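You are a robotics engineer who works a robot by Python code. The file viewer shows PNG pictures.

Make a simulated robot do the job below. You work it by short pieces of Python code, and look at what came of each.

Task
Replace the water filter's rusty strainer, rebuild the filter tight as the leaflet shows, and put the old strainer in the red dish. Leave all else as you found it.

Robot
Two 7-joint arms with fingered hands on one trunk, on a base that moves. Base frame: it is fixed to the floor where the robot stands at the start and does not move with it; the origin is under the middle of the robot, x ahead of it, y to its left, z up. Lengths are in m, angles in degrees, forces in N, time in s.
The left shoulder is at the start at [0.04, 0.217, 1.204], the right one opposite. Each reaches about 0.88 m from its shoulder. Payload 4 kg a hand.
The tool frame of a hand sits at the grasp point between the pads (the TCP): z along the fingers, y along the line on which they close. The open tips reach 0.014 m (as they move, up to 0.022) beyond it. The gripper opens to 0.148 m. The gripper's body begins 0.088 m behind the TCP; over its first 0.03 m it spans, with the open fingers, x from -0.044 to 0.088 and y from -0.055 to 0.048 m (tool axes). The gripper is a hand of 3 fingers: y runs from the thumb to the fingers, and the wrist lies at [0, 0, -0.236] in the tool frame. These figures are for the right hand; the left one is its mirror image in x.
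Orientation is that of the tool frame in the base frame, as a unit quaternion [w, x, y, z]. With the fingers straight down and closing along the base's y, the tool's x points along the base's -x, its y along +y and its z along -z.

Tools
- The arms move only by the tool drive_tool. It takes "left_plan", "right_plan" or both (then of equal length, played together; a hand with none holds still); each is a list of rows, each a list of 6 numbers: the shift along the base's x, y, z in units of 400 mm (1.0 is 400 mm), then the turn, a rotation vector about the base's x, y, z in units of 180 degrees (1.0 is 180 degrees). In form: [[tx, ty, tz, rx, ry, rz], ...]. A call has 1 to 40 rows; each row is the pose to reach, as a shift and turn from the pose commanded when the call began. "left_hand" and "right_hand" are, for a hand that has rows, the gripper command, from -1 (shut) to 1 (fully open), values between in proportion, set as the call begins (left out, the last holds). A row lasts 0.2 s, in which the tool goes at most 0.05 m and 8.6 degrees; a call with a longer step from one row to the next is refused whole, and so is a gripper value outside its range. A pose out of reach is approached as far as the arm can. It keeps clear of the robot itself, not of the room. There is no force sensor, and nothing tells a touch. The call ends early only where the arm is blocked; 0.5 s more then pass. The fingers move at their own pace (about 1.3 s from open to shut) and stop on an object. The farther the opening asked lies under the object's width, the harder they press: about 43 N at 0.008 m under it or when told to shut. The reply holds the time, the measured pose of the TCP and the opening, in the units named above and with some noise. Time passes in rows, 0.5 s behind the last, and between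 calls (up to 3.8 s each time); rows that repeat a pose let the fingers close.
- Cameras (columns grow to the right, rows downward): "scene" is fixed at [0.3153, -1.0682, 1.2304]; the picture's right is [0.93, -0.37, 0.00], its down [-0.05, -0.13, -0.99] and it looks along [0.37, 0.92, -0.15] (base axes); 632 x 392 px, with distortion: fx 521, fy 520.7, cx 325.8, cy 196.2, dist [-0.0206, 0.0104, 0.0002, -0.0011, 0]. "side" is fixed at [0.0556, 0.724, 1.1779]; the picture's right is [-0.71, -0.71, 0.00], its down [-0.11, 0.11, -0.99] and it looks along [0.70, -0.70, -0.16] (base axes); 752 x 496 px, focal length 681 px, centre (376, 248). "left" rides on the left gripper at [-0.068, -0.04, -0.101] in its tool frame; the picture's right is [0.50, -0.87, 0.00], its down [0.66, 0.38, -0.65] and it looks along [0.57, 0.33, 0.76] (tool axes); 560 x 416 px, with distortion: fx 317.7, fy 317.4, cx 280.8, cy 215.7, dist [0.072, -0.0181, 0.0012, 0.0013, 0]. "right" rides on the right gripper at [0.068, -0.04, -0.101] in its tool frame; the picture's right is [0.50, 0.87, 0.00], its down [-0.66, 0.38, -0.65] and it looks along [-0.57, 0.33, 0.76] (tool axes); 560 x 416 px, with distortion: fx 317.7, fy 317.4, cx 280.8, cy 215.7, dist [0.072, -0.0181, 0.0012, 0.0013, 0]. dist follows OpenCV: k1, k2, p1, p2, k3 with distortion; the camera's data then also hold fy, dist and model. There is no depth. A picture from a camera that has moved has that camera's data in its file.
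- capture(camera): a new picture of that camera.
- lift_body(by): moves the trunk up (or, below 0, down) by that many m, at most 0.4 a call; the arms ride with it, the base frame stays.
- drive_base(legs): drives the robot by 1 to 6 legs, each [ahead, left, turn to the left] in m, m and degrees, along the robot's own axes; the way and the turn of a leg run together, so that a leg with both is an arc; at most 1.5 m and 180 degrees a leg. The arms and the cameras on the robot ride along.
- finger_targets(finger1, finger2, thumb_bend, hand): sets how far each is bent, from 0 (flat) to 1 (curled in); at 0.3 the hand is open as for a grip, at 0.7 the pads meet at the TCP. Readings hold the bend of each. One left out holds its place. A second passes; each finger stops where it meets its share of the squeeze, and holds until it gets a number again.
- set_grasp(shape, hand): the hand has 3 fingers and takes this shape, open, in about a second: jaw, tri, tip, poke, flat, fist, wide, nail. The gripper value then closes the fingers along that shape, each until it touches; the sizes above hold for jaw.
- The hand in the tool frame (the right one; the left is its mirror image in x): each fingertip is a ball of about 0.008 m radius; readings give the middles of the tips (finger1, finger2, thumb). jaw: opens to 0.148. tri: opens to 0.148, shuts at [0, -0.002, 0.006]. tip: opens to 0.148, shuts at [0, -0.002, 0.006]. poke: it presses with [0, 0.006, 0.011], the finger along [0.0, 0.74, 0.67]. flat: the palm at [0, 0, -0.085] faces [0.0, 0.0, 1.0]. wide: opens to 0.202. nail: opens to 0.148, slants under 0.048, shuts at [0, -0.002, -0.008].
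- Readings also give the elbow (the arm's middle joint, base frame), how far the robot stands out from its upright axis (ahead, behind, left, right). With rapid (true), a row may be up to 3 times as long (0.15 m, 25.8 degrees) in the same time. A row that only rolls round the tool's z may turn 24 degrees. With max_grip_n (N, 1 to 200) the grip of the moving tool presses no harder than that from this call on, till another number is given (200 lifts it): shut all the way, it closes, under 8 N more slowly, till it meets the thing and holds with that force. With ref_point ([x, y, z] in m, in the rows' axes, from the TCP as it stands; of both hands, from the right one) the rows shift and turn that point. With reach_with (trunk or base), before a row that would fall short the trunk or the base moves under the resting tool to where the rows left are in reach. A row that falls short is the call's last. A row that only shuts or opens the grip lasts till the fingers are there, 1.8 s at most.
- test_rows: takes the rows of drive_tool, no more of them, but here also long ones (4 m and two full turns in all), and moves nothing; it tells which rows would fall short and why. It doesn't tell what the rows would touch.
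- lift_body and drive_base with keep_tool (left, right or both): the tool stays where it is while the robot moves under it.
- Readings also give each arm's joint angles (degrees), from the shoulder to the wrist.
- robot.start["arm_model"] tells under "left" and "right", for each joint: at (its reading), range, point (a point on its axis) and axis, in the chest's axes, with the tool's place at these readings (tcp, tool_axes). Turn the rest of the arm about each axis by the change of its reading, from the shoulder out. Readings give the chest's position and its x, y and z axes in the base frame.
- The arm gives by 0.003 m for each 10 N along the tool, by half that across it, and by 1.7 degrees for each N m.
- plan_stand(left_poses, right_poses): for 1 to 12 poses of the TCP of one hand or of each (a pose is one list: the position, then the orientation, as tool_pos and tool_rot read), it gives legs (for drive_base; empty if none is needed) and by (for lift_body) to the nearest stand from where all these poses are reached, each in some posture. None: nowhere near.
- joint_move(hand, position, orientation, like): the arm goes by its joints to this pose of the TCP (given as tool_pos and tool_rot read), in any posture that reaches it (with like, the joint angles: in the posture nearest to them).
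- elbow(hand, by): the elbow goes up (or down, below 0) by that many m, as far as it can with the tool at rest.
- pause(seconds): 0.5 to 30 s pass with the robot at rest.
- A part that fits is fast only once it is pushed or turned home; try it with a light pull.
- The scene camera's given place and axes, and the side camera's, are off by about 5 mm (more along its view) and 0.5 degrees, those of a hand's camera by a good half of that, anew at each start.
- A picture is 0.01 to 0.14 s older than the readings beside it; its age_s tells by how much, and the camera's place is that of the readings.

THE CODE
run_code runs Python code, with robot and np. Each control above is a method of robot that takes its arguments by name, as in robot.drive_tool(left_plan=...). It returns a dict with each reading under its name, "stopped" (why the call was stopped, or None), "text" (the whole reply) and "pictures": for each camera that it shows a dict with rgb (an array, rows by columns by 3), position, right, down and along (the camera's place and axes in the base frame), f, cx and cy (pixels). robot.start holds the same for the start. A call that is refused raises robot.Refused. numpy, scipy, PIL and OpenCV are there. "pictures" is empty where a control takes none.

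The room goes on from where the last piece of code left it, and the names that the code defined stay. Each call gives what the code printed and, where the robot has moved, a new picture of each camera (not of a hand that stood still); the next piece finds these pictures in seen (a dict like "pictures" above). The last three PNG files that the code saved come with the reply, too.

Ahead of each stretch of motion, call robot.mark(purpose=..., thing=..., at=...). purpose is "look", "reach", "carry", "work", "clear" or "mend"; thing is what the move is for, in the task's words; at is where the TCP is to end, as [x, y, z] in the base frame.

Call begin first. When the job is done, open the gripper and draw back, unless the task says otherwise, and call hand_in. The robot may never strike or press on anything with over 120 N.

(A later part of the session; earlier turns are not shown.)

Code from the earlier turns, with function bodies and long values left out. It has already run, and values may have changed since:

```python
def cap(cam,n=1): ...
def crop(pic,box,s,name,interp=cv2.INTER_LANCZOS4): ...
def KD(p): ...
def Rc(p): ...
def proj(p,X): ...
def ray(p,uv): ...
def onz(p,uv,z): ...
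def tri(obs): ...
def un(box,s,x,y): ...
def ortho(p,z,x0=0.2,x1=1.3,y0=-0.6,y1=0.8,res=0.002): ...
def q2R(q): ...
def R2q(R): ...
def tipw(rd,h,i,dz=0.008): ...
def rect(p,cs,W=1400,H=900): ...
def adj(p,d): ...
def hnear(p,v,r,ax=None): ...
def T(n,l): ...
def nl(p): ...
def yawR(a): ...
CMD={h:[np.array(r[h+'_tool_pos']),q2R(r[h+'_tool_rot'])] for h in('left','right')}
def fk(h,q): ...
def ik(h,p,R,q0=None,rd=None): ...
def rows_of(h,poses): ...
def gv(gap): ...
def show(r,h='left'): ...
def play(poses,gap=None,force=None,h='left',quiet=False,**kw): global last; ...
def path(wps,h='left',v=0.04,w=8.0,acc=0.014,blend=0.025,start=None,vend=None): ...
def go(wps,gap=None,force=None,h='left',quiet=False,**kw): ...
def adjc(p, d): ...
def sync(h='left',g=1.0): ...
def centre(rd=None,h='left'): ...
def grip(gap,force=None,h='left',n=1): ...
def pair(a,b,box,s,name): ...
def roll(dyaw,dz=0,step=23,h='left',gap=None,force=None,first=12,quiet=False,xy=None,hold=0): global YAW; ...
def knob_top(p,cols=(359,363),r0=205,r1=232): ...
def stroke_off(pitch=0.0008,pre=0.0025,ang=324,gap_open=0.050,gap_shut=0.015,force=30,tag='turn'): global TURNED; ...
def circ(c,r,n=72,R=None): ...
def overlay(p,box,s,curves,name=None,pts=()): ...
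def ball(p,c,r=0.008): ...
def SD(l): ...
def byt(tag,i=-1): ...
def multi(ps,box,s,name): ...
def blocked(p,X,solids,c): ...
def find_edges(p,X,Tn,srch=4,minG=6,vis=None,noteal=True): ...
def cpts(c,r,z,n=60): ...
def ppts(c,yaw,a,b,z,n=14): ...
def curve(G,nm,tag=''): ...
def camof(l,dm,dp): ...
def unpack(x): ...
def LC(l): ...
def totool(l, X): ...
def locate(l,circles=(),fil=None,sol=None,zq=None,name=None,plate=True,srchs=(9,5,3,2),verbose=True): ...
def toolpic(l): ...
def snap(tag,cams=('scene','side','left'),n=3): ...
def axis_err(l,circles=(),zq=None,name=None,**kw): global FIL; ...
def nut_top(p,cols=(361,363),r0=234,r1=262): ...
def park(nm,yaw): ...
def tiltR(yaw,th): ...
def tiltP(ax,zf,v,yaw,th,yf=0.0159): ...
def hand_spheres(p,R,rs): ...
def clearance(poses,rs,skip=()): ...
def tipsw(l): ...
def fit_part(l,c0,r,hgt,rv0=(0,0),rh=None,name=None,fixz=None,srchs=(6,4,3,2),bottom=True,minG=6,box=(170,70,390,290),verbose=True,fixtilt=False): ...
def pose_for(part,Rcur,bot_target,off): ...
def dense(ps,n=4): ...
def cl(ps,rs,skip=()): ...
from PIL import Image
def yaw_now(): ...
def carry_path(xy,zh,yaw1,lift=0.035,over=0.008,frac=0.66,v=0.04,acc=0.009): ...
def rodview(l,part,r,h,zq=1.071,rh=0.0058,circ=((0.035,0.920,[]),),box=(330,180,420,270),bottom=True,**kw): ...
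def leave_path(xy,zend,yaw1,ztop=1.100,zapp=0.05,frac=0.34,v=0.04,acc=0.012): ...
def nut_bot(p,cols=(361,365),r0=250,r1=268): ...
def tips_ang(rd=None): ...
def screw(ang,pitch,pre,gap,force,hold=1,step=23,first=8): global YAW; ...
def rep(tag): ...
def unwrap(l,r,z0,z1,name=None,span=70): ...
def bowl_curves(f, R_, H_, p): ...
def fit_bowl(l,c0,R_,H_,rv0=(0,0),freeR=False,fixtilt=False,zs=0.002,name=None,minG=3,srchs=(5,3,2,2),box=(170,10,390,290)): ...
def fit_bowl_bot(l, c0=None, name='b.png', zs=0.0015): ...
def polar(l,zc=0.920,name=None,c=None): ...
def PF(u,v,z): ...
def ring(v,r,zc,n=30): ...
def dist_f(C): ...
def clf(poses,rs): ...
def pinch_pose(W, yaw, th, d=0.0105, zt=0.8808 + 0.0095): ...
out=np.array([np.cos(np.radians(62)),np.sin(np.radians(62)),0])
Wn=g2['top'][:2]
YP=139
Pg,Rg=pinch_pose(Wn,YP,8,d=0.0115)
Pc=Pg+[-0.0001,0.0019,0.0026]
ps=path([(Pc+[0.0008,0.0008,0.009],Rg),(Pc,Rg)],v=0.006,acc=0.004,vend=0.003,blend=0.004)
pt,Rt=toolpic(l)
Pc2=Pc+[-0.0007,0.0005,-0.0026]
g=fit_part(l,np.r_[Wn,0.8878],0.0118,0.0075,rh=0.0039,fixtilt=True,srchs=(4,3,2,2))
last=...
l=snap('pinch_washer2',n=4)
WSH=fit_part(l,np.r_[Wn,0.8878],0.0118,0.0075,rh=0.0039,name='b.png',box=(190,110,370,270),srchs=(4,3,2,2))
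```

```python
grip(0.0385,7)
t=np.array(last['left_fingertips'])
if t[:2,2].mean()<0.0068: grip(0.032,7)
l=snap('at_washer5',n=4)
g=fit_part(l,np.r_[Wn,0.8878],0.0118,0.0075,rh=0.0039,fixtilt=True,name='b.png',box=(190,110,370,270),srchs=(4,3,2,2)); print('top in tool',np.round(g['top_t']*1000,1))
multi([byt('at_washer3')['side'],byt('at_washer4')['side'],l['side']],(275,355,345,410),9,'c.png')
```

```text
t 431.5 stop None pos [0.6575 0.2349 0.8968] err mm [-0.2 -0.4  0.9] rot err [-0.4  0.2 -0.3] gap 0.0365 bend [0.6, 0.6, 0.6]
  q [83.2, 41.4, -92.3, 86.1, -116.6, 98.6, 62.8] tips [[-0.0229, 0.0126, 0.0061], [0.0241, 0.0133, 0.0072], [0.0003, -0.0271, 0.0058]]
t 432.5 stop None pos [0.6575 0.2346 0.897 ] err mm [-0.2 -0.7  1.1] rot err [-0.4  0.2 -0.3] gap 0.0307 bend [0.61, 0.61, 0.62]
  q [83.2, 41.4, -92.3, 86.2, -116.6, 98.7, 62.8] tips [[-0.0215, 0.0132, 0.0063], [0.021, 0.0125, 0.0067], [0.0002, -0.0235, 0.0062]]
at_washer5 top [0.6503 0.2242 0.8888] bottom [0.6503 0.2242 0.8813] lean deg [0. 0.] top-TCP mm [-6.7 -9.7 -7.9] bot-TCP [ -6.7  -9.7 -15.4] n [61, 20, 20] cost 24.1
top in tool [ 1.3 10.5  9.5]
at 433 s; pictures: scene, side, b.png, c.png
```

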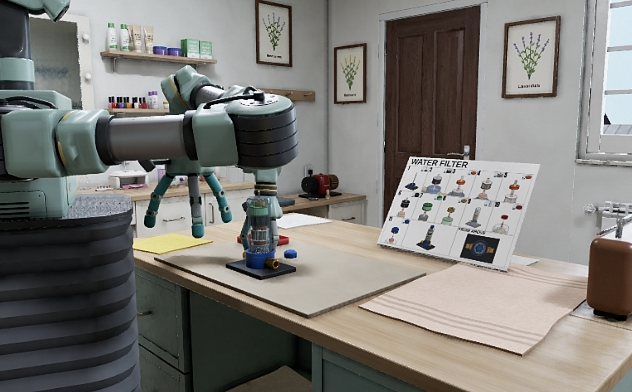

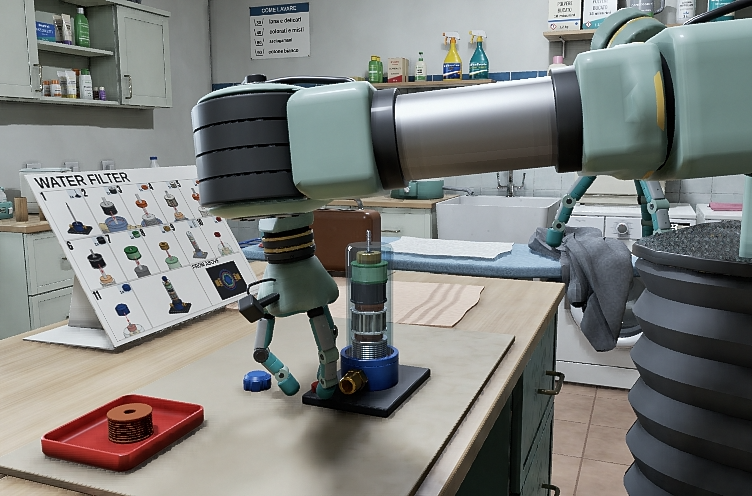

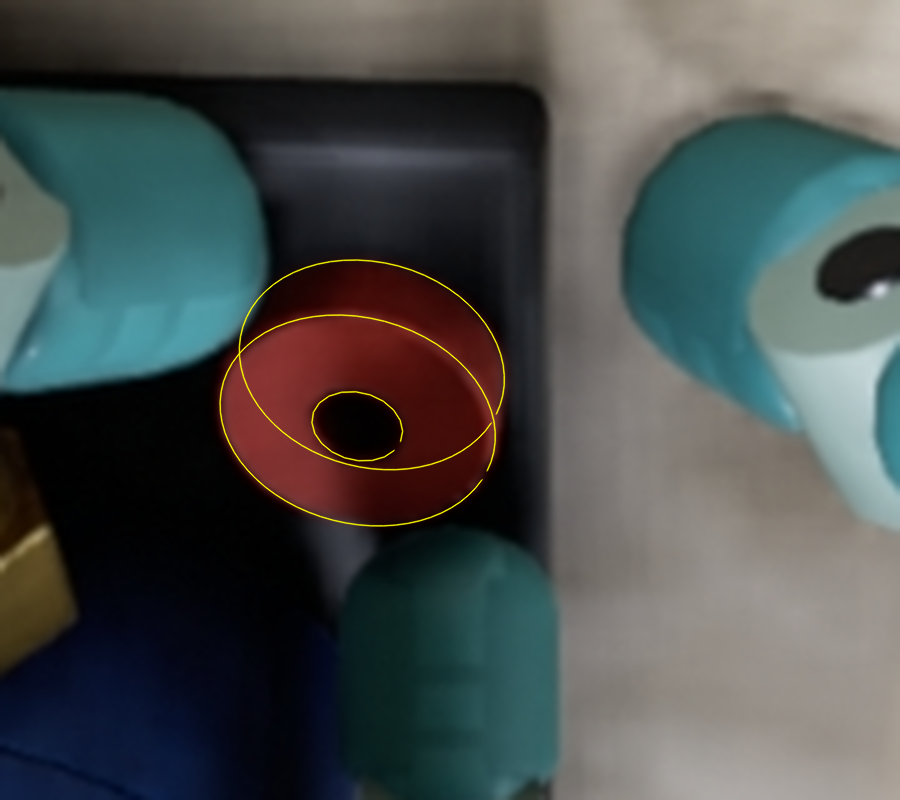

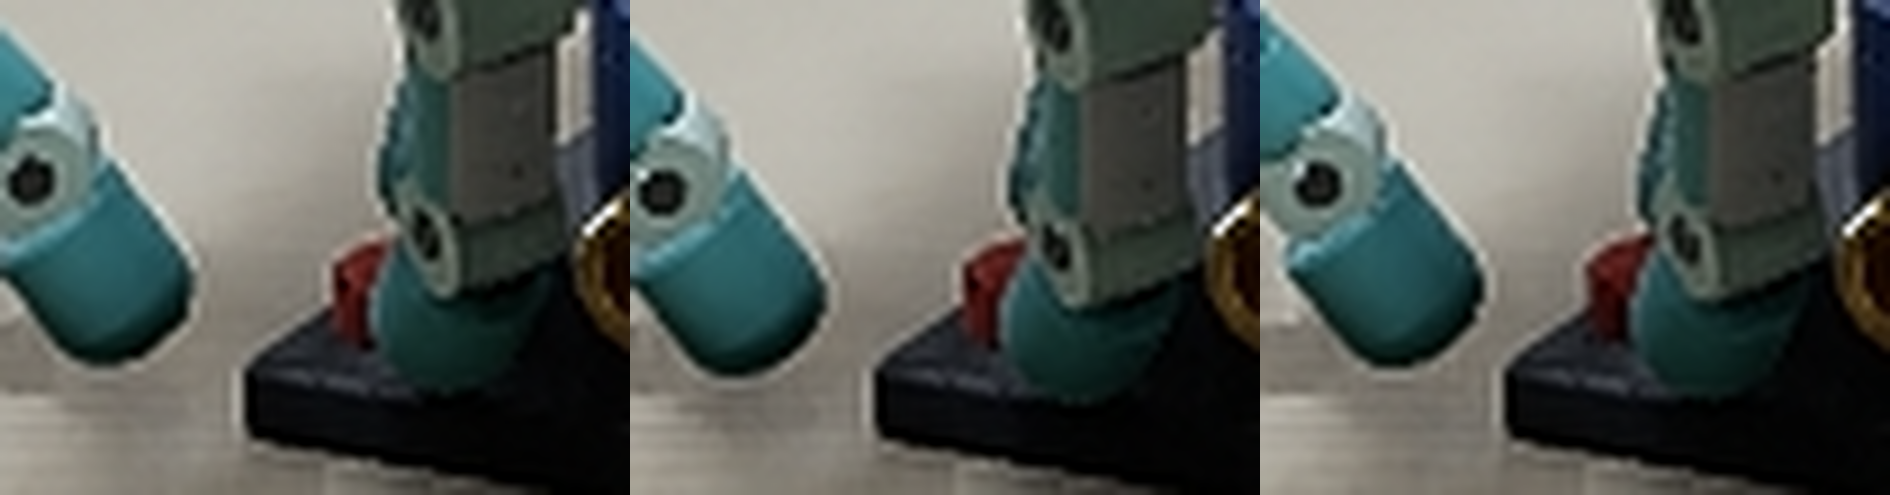

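```python
def boost(p,g=0.55):
    q=dict(p); q['rgb']=np.uint8(255*(p['rgb']/255.)**g); return q
l['left']=cap('left',10); ims=[]
for t in ['at_washer4','pinch_washer2','at_washer5']:
    q=byt(t); p=boost(LC(q)); pt,Rt=toolpic(q); cv=[]
    for tp in q['rd']['left_fingertips'][:2]:
        C=pt+Rt.apply(tp); w=C-p['position']; w/=np.linalg.norm(w); a=np.cross(w,[0,0,1]); a/=np.linalg.norm(a); b=np.cross(w,a); an=np.linspace(0,2*np.pi,40)[:,None]
        cv.append(C+0.008*(np.cos(an)*a+np.sin(an)*b))
    ims.append(overlay(p,(190,120,320,270),5,cv))
Image.fromarray(np.hstack(ims)).save('a.png')
```

```text
at 433 s; pictures: a.png
```

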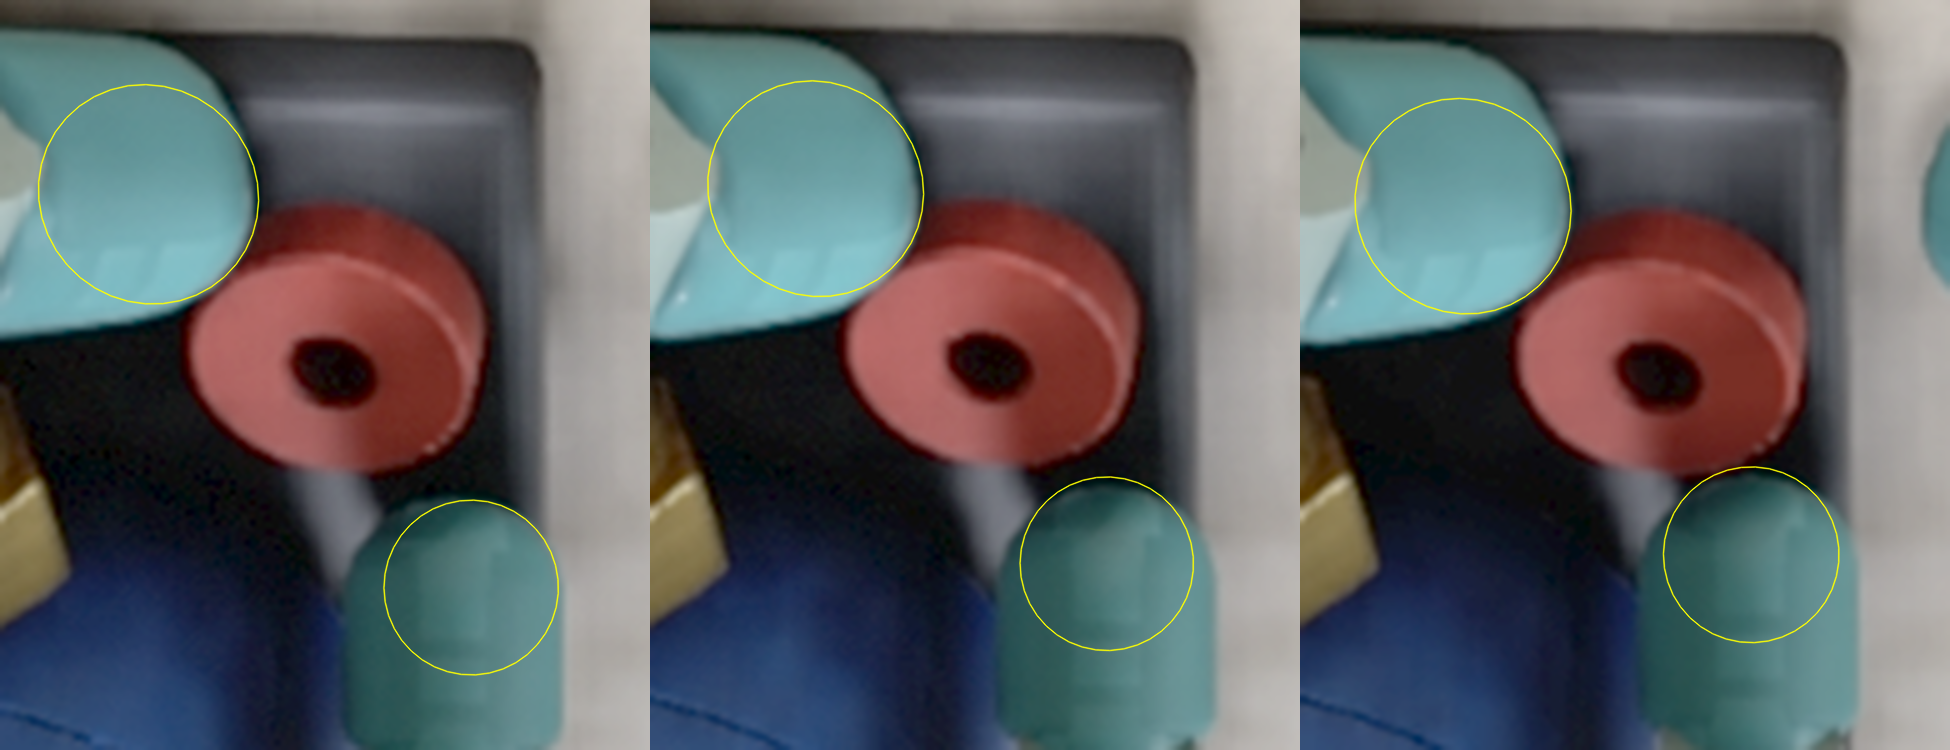

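```python
Pu=CMD['left'][0].copy(); sx=Rg.apply([1,0,0])*0.0006
play([(Pu+sx+[0,0,0.0026],Rg),(Pu+sx+[0,0,0.0026],Rg),(Pu+sx+[0,0,0.0005],Rg),(Pu+sx+[0,0,-0.0014],Rg)])
l=snap('at_washer6',n=6)
g=fit_part(l,np.r_[Wn,0.8878],0.0118,0.0075,rh=0.0039,fixtilt=True,srchs=(4,3,2,2)); print('top in tool',np.round(g['top_t']*1000,1))
def tipview(tags,name='a.png',box=(190,120,320,270),s=5):
    ims=[]
    for t in tags:
        q=byt(t); p=boost(LC(q)); pt,Rt=toolpic(q); cv=[]
        ims.append(overlay(p,box,s,cv))
    Image.fromarray(np.hstack(ims)).save(name)
tipview(['at_washer4','at_washer5','at_washer6'])
multi([byt('at_washer4')['side'],byt('at_washer5')['side'],l['side']],(275,355,345,410),9,'c.png')
```

```text
t 433.8 stop None pos [0.6586 0.2335 0.8964] err mm [ 0.4 -1.4  1.9] rot err [-0.4  0.2 -0.3] gap 0.0312 bend [0.61, 0.61, 0.62]
  q [83.2, 41.3, -92.3, 85.9, -116.6, 98.7, 62.7] tips [[-0.0207, 0.0125, 0.0063], [0.0208, 0.0129, 0.0057], [0.0002, -0.0235, 0.0062]]
at_washer6 top [0.6524 0.2232 0.8887] bottom [0.6524 0.2232 0.8812] lean deg [0. 0.] top-TCP mm [-7.5 -9.8 -7.6] bot-TCP [ -7.5  -9.8 -15.1] n [55, 19, 20] cost 23.4
top in tool [ 0.7 11.1  9.3]
at 434 s; pictures: scene, side, a.png, c.png
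```

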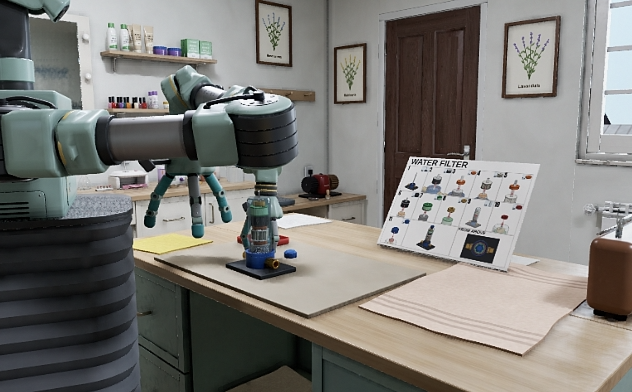

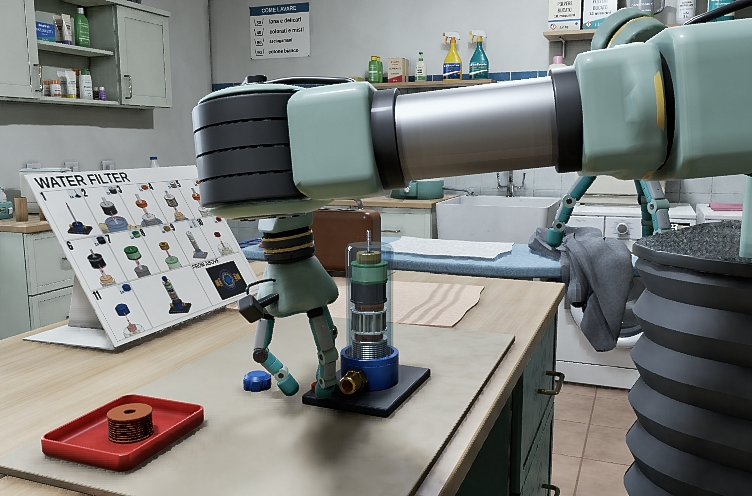

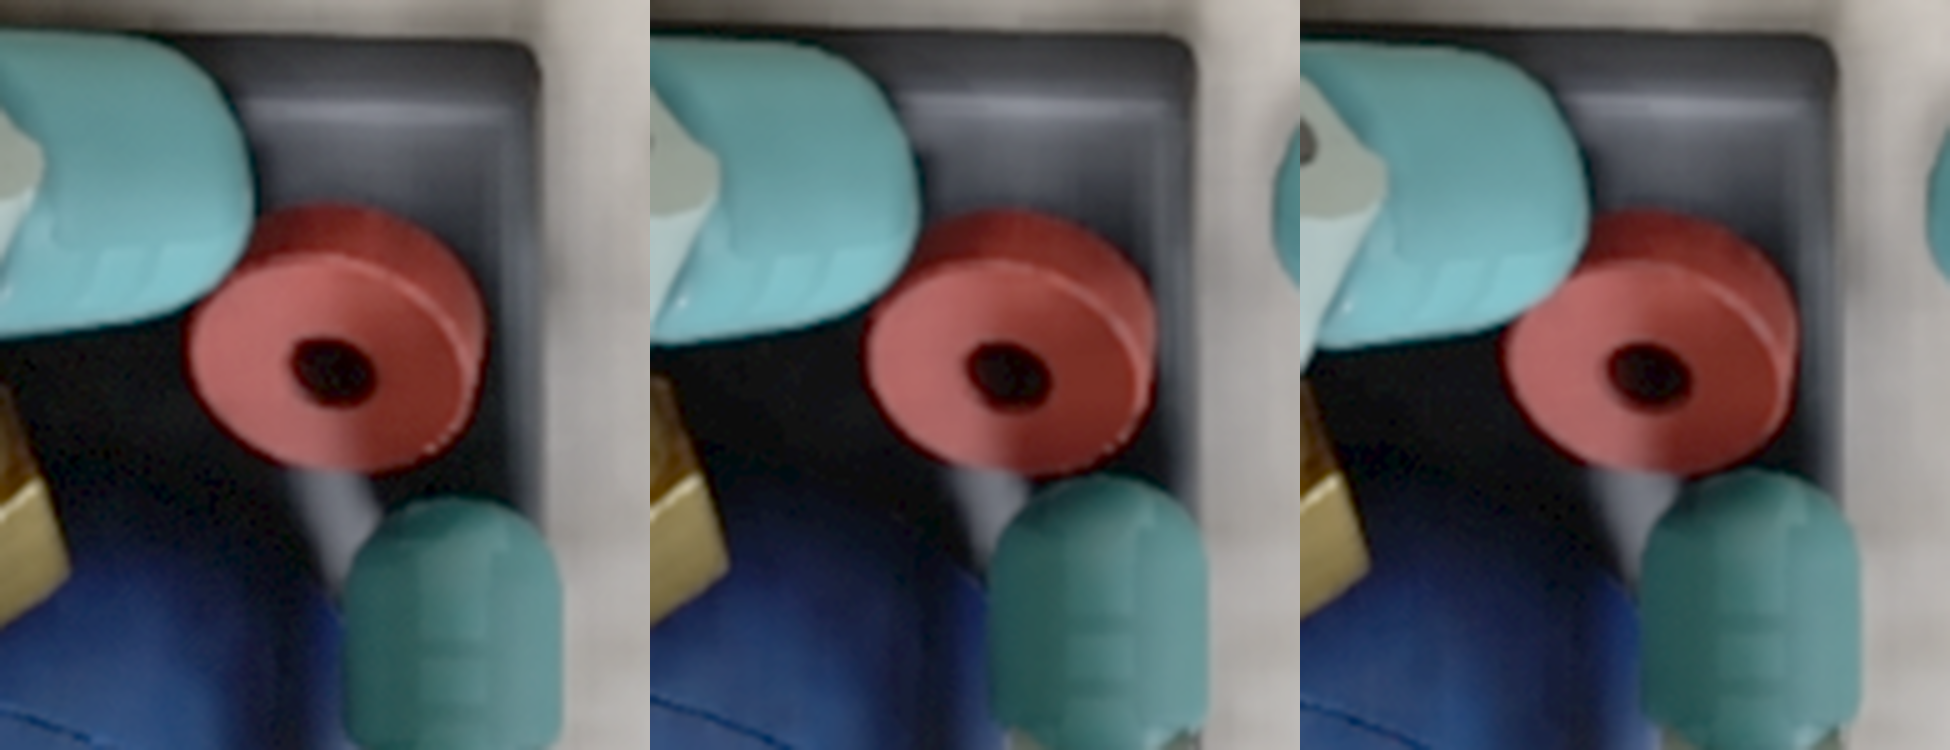

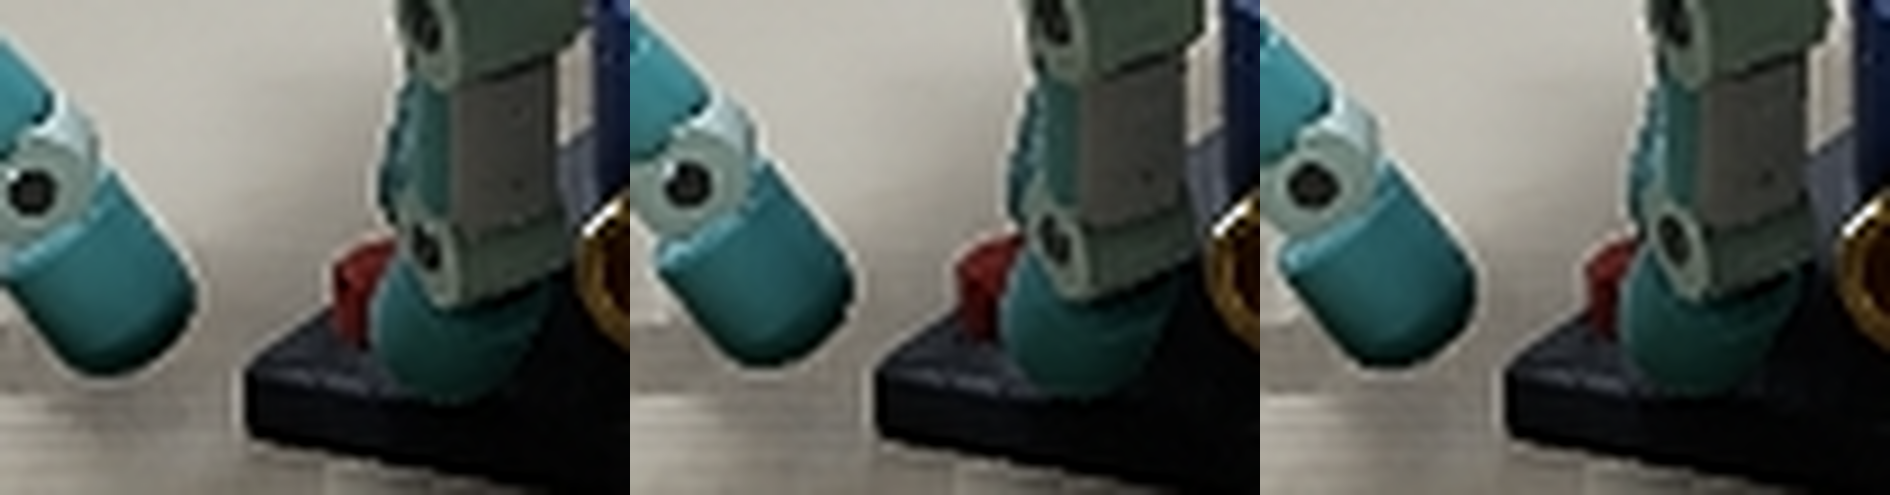

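```python
Pu=CMD['left'][0].copy()
play([(Pu+[0,0,-0.0008],Rg)],force=7)
last=robot.finger_targets(finger1=0.68,finger2=0.68,hand='left'); show(last,'left')
l=snap('pinch_washer3',n=6)
WSH=fit_part(l,np.r_[0.652,0.2235,0.8884],0.0118,0.0075,rh=0.0039,fixtilt=True,srchs=(4,3,2,2)); print('top in tool',np.round(WSH['top_t']*1000,1))
tipview(['pinch_washer2','at_washer6','pinch_washer3'])
multi([byt('at_washer4')['side'],byt('at_washer6')['side'],l['side']],(275,355,345,410),9,'c.png')
```

```text
t 434.0 stop None pos [0.6585 0.2333 0.8963] err mm [ 0.3 -1.6  2.6] rot err [-0.2  0.3 -0.3] gap 0.0312 bend [0.61, 0.61, 0.62]
  q [83.2, 41.2, -92.4, 85.8, -116.6, 98.7, 62.6] tips [[-0.0207, 0.0125, 0.0063], [0.0208, 0.0129, 0.0057], [0.0002, -0.0235, 0.0062]]
t 434.9 stop None pos [0.6582 0.2328 0.8978] err mm [ 0.  -2.1  4.1] rot err [-0.4  0.1 -0.3] gap 0.0255 bend [0.62, 0.62, 0.62]
  q [83.2, 41.2, -92.2, 85.8, -116.5, 98.6, 62.6] tips [[-0.0196, 0.0114, 0.007], [0.0188, 0.0106, 0.007], [0.0002, -0.0235, 0.0062]]
pinch_washer3 top [0.6516 0.2234 0.8892] bottom [0.6516 0.2234 0.8817] lean deg [0. 0.] top-TCP mm [-7.2 -8.8 -8.4] bot-TCP [ -7.2  -8.8 -15.9] n [47, 18, 20] cost 20.4
top in tool [ 0.3 10.   9.9]
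at 435 s; pictures: scene, left, side, a.png, c.png
```

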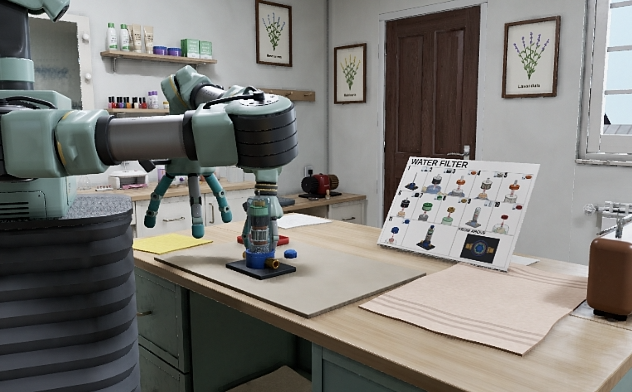

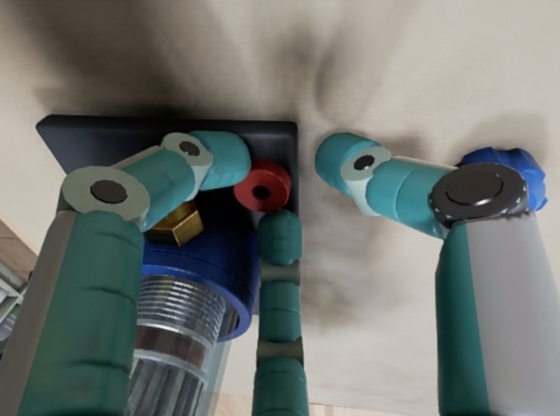

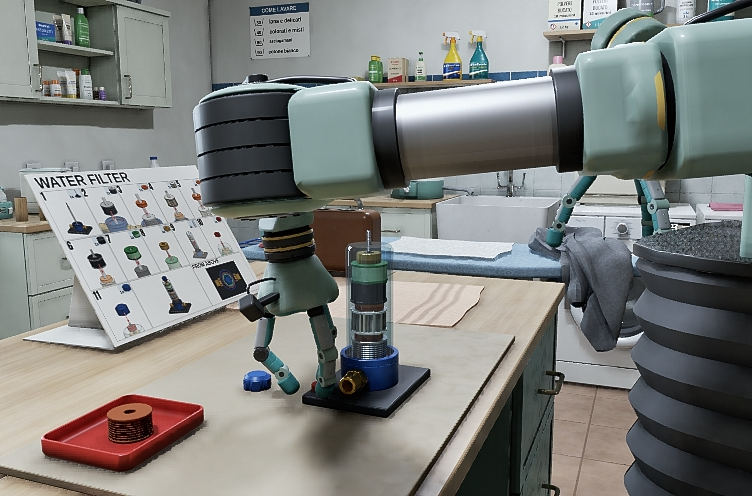

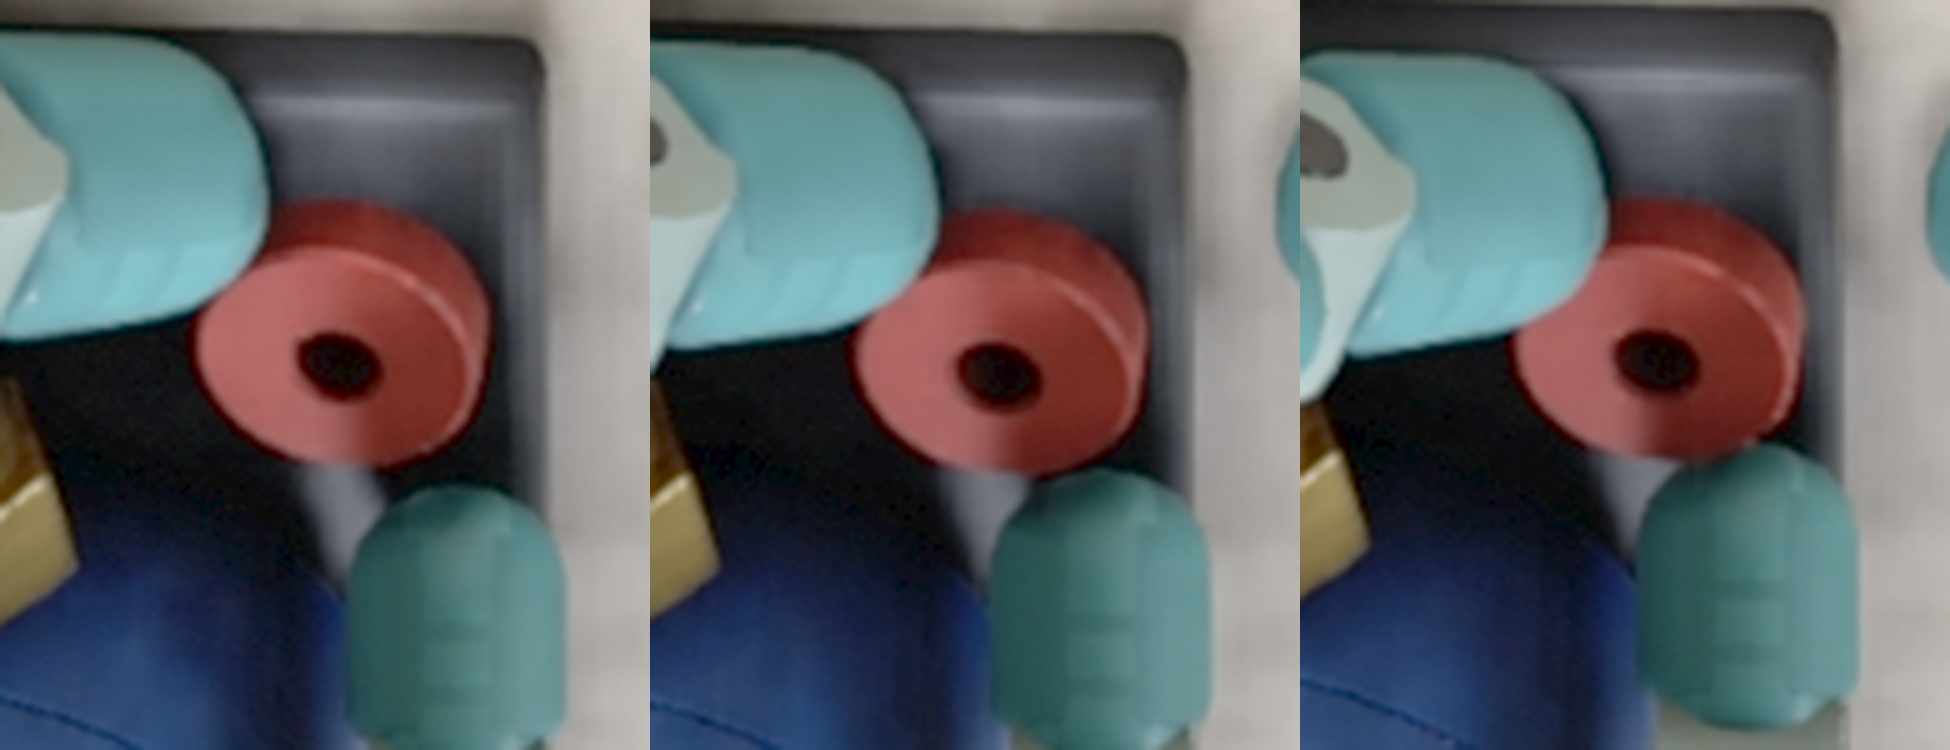

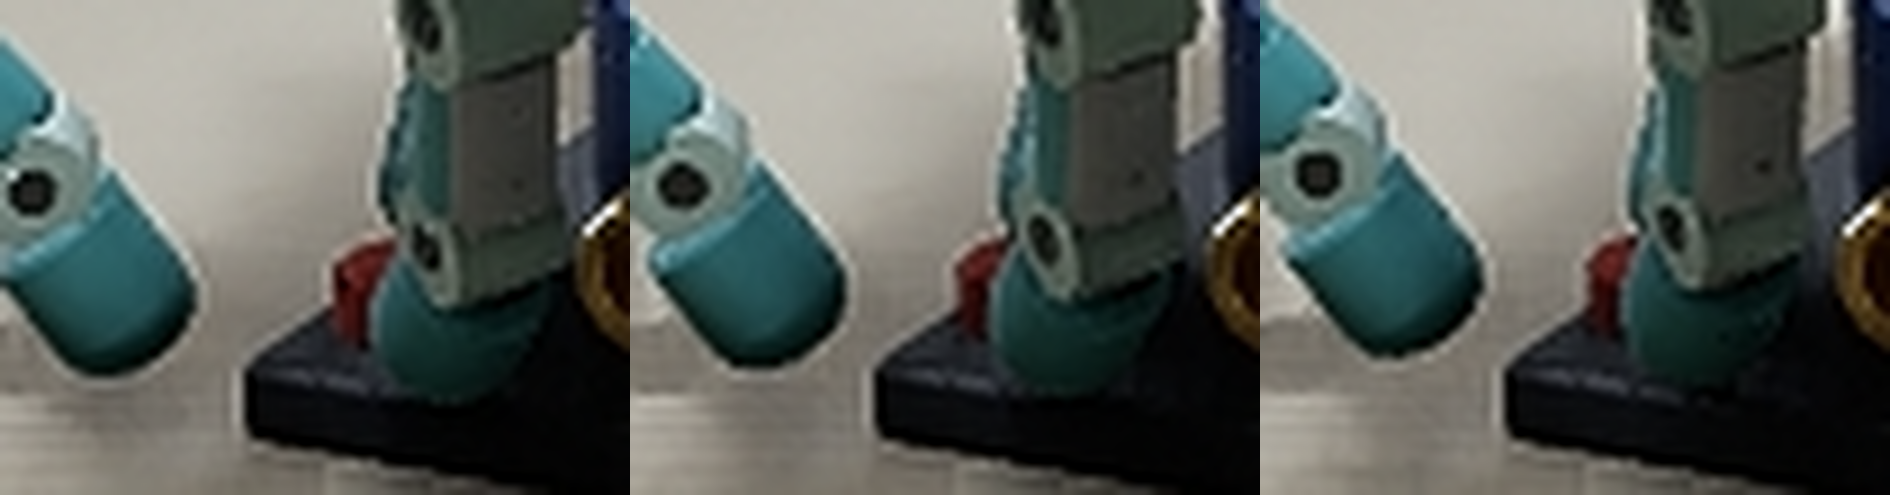

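```python
Pu=CMD['left'][0].copy()
play([(Pu+[0,0,0.003],Rg),(Pu+out*0.0005+[0,0,0.006],Rg),(Pu+out*0.002+[0,0,0.010],Rg)])
def wfit(l,ref,name=None,**kw):
    pt,Rt=toolpic(l); n=Rt.apply(ref['n_t']); g=fit_part(l,pt+Rt.apply(ref['top_t']),0.0118,0.0075,rv0=(-n[1],n[0]),rh=0.0039,name=name,box=(200,120,330,260),srchs=(4,3,2,2),**kw); print('  top in tool',np.round(g['top_t']*1000,1),'n in tool',np.round(np.degrees(g['n_t'][:2]),1)); return g
l=snap('lift_washer3',n=6); g=wfit(l,WSH)
tipview(['pinch_washer3','lift_washer3'])
multi([byt('pinch_washer3')['side'],l['side']],(275,350,345,410),9,'c.png')
```

```text
t 436.0 stop None pos [0.6567 0.2353 0.9032] err mm [-2.4 -1.4 -0.5] rot err [-0.3  0.3 -0.2] gap 0.0253 bend [0.62, 0.62, 0.62]
  q [84.1, 41.5, -92.4, 86.0, -116.4, 99.5, 62.2] tips [[-0.018, 0.0104, 0.0067], [0.0186, 0.0111, 0.0079], [0.0002, -0.0235, 0.0062]]
lift_washer3 top [0.6537 0.2247 0.8935] bottom [0.6533 0.2245 0.886 ] lean deg [3.2 1.6] top-TCP mm [-6.8 -9.5 -9.1] bot-TCP [ -7.2  -9.8 -16.6] n [40, 18, 20] cost 16.8
  top in tool [ 1.1 10.2 10.7] n in tool [1.4 5.1]
at 436 s; pictures: scene, left, side, a.png, c.png
```

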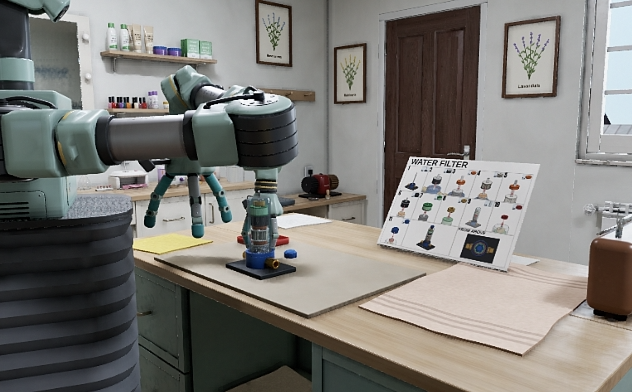

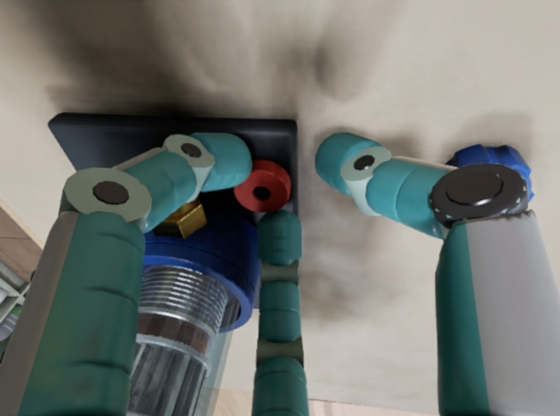

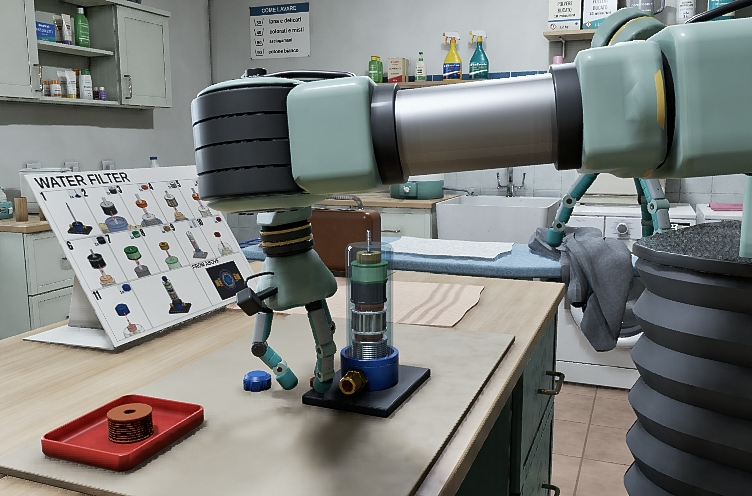

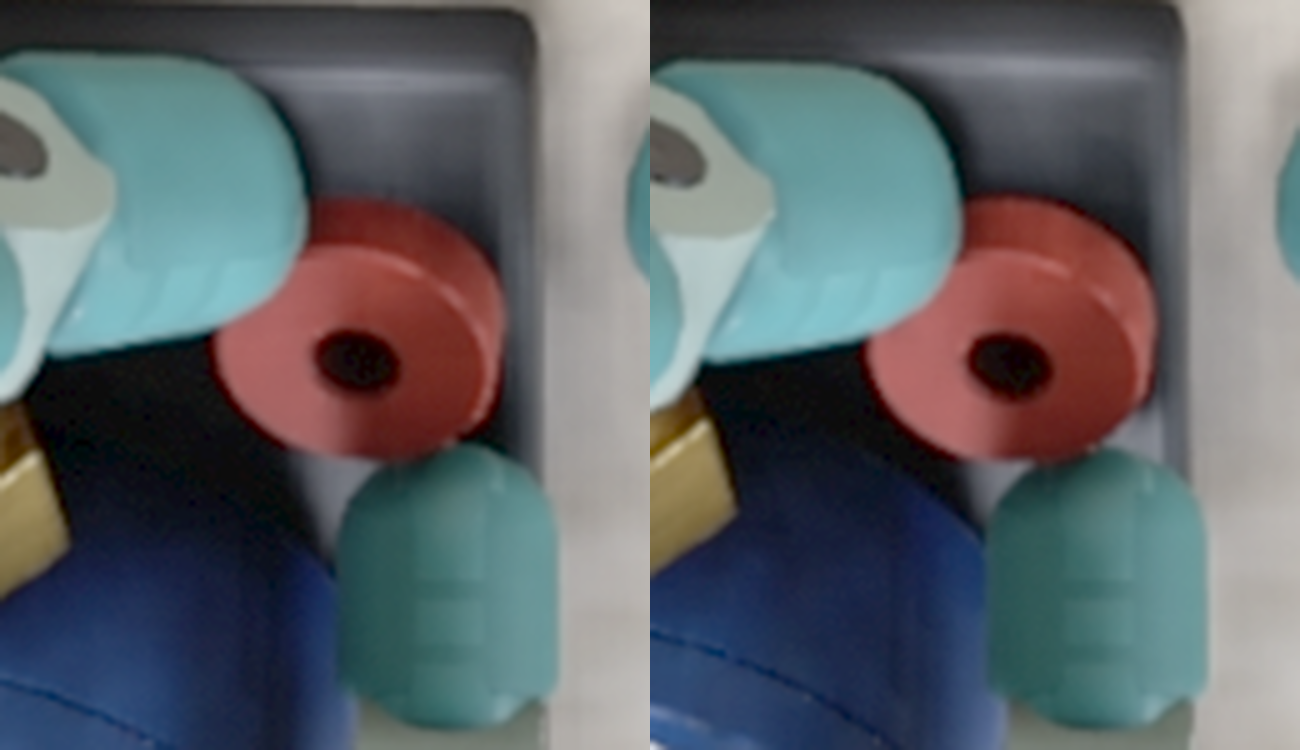

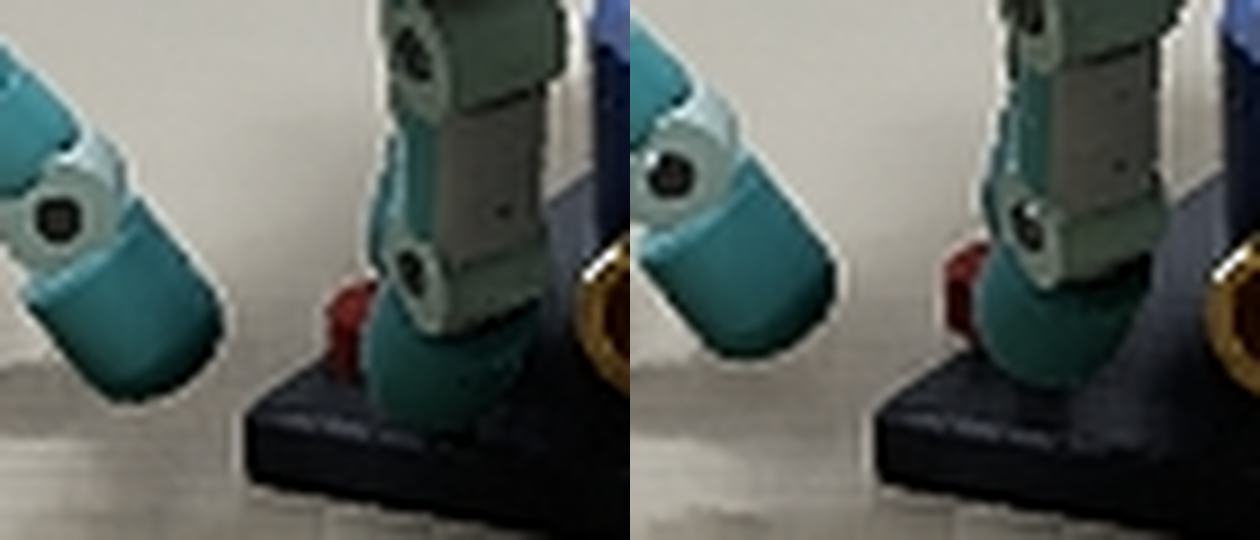

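```python
WSH=g; Pu=CMD['left'][0].copy()
robot.mark(purpose='carry',thing='red washer',at=[0.641,0.174,1.07])
ps=path([(Pu+out*0.007+[0,0,0.028],Rg)],v=0.008,acc=0.004); print(clf(ps,[0.022,0.022,0.0235]))
play(ps)
l=snap('lift_washer4',n=6); g=wfit(l,WSH)
tipview(['lift_washer3','lift_washer4'])
```

```text
{'cup': (9.2, 0, 'f30'), 'bowl': (13.3, 0, 'palm'), 'rod': (39.3, 0, 'palm'), 'tube': (10.9, 0, 'f150'), 'hexa': (20.6, 0, 'f150'), 'knob': (31.0, 0, 'f270')}
t 437.6 stop None pos [0.6619 0.2444 0.9328] err mm [-0.5  1.5  1.1] rot err [-0.4  0.2 -0.2] gap 0.0253 bend [0.62, 0.62, 0.62]
  q [87.4, 42.2, -92.6, 85.7, -115.4, 102.5, 59.9] tips [[-0.018, 0.0104, 0.0067], [0.0186, 0.0111, 0.0079], [0.0002, -0.0235, 0.0062]]
lift_washer4 top [0.6555 0.2333 0.9234] bottom [0.6554 0.2333 0.9159] lean deg [ 0.8 -0.7] top-TCP mm [ -7.1 -10.1  -9.4] bot-TCP [ -7.2 -10.1 -16.9] n [47, 17, 19] cost 24.3
  top in tool [ 1.3 10.8 11.1] n in tool [1.  8.4]
at 438 s; pictures: scene, left, side, a.png
```

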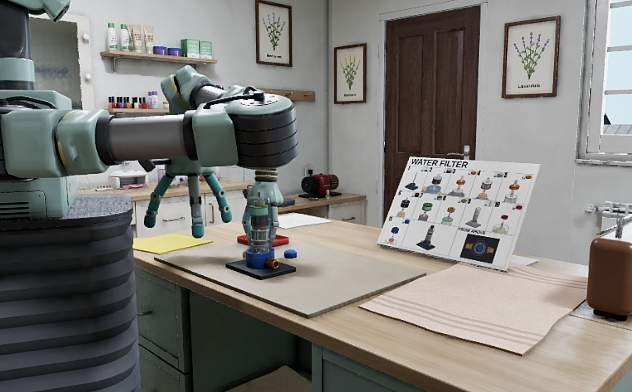

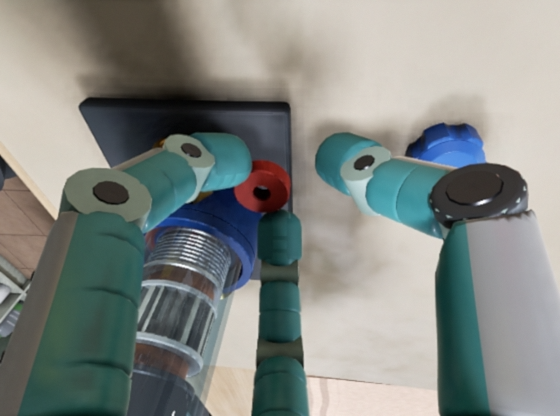

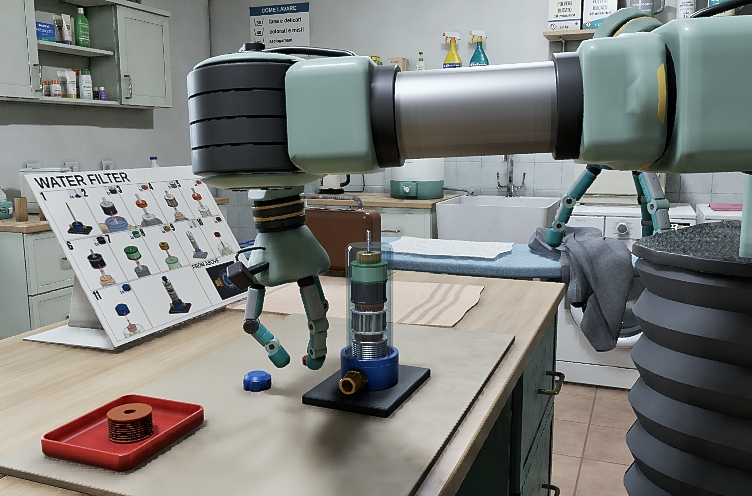

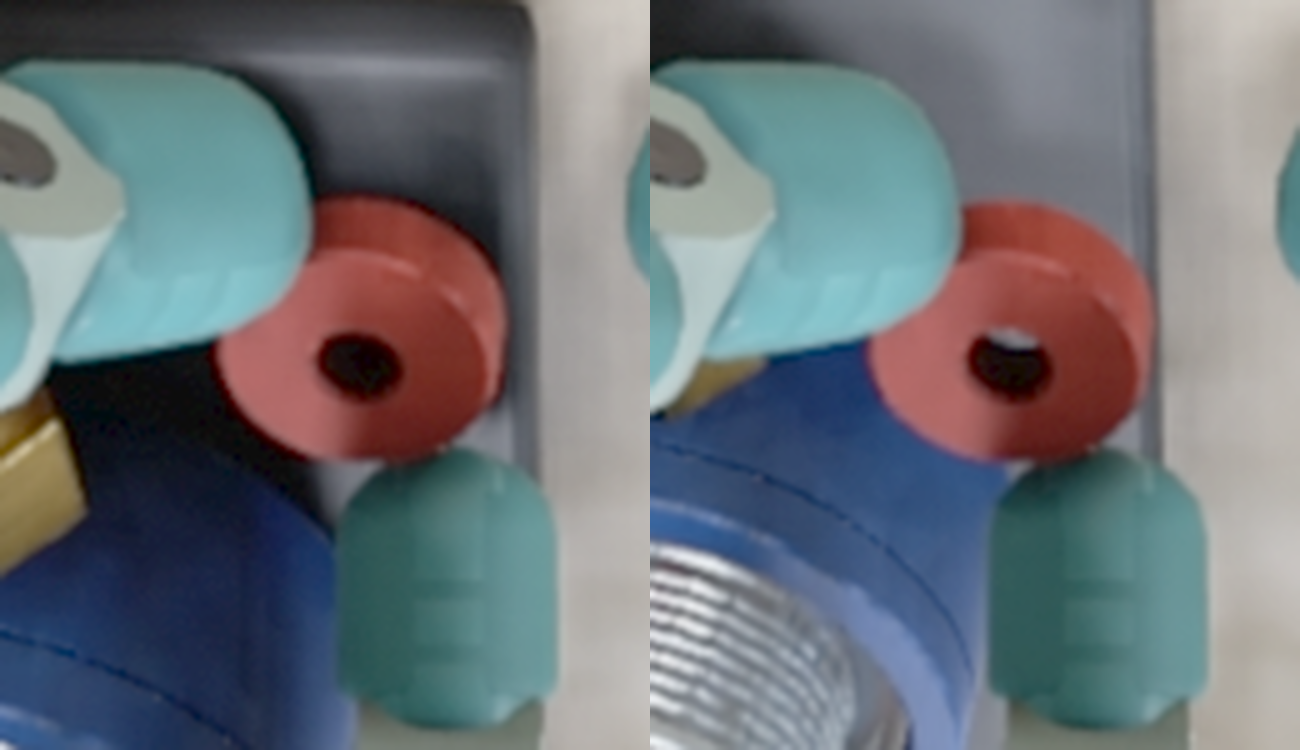

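```python
WSH['top_t']=np.array([0.0011,0.0104,0.0107]); WSH['n_t']=Rg.inv().apply([0,0,1])
Rw=tiltR(70,8); Wt=np.array([0.6342,0.1630,1.0765+0.0075]); Pw=Wt-Rw.apply(WSH['top_t'])-[0.0012,-0.0012,0.0012]; print(Pw)
Pu=CMD['left'][0].copy()
ps=path([(Pu+out*0.008+[0,0,0.06],tiltR(134,8)),(np.r_[Pu[:2]-out[:2]*0.002,1.105],tiltR(112,8)),(Pw+[0,0,0.013],Rw),(Pw,Rw)],v=0.028,w=7.5,acc=0.006,vend=0.005,blend=0.03)
c=clf(dense([tuple(CMD['left'])]+ps,3),[0.022,0.022,0.0235]); print(len(ps),c)
wc=np.array([p_+R_.apply(WSH['top_t'])-[0,0,0.004] for p_,R_ in dense(ps,3)]); print({k_:round((v.min()-0.0125)*1000,1) for k_,v in dist_f(wc).items()})
print(robot.test_rows(left_plan=rows_of('left',ps))['text'][:60])
```

```text
[0.6445 0.1612 1.0919]
17 {'cup': (21.7, 0, 'f30'), 'bowl': (17.0, 21, 'f30'), 'rod': (12.1, 53, 'f30'), 'tube': (28.3, 0, 'f150'), 'hexa': (34.6, 0, 'f150'), 'knob': (44.0, 0, 'f270')}
{'cup': np.float64(25.9), 'bowl': np.float64(12.3), 'rod': np.float64(-5.7), 'tube': np.float64(28.9), 'hexa': np.float64(27.2), 'knob': np.float64(62.3)}
every row is in reach
left fingertips at the last pose, as n
at 438 s; pictures: scene, side
```

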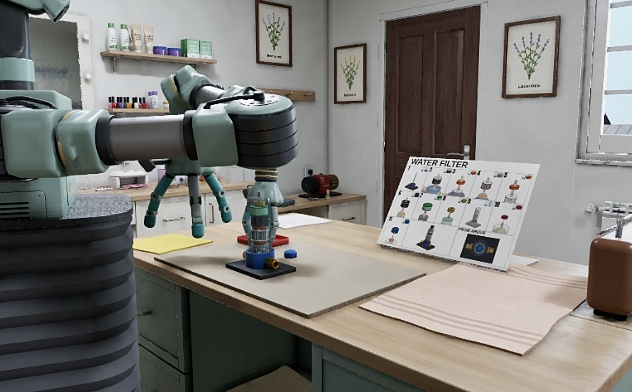

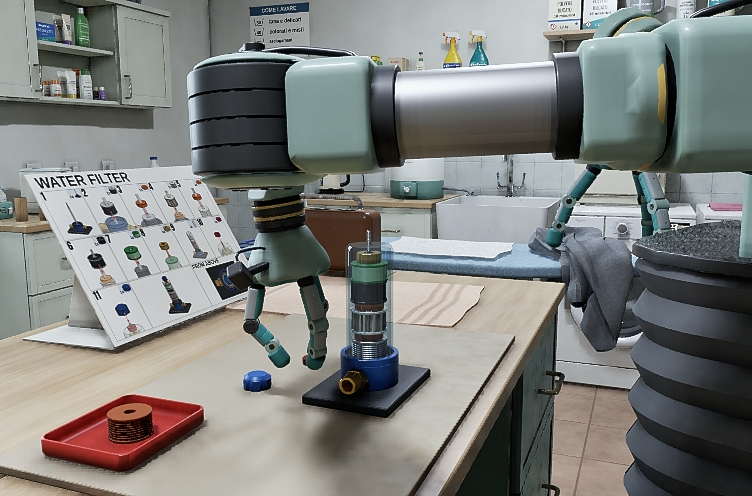

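```python
robot.mark(purpose='carry',thing='red washer',at=[float(Pw[0]),float(Pw[1]),1.070])
play(ps); YAW=70
l=snap('washer_over2',n=6); g=wfit(l,WSH,name='b.png')
f,A=locate(l,[(0.035,0.920,[])],zq=1.071,name='a.png',verbose=False); print('rod',A,'rod-top',np.round((A-g['top'])[:2]*1000,1),'rod-bot',np.round((A-g['bot'])[:2]*1000,1))
overlay(SD(l),(335,190,405,260),14,[],'c.png')
```

```text
t 441.3 stop None pos [0.6445 0.1596 1.0922] err mm [ 0.  -1.6  0.3] rot err [ 0.4  0.4 -0.1] gap 0.0253 bend [0.62, 0.62, 0.62]
  q [110.8, 27.3, -102.3, 83.6, -107.5, 119.3, -5.8] tips [[-0.018, 0.0104, 0.0067], [0.0186, 0.0111, 0.0079], [0.0002, -0.0235, 0.0062]]
washer_over2 top [0.6349 0.1634 1.083 ] bottom [0.635  0.1639 1.0755] lean deg [-0.8 -3.5] top-TCP mm [-11.    3.3  -8.3] bot-TCP [-10.9   3.8 -15.8] n [44, 18, 19] cost 23.1
  top in tool [ 0.7 10.1  9.9] n in tool [3.3 7.9]
rod [0.6342 0.1639 1.0711] rod-top [-0.7  0.5] rod-bot [-0.8  0. ]
at 441 s; pictures: scene, left, side, b.png, a.png, c.png
```

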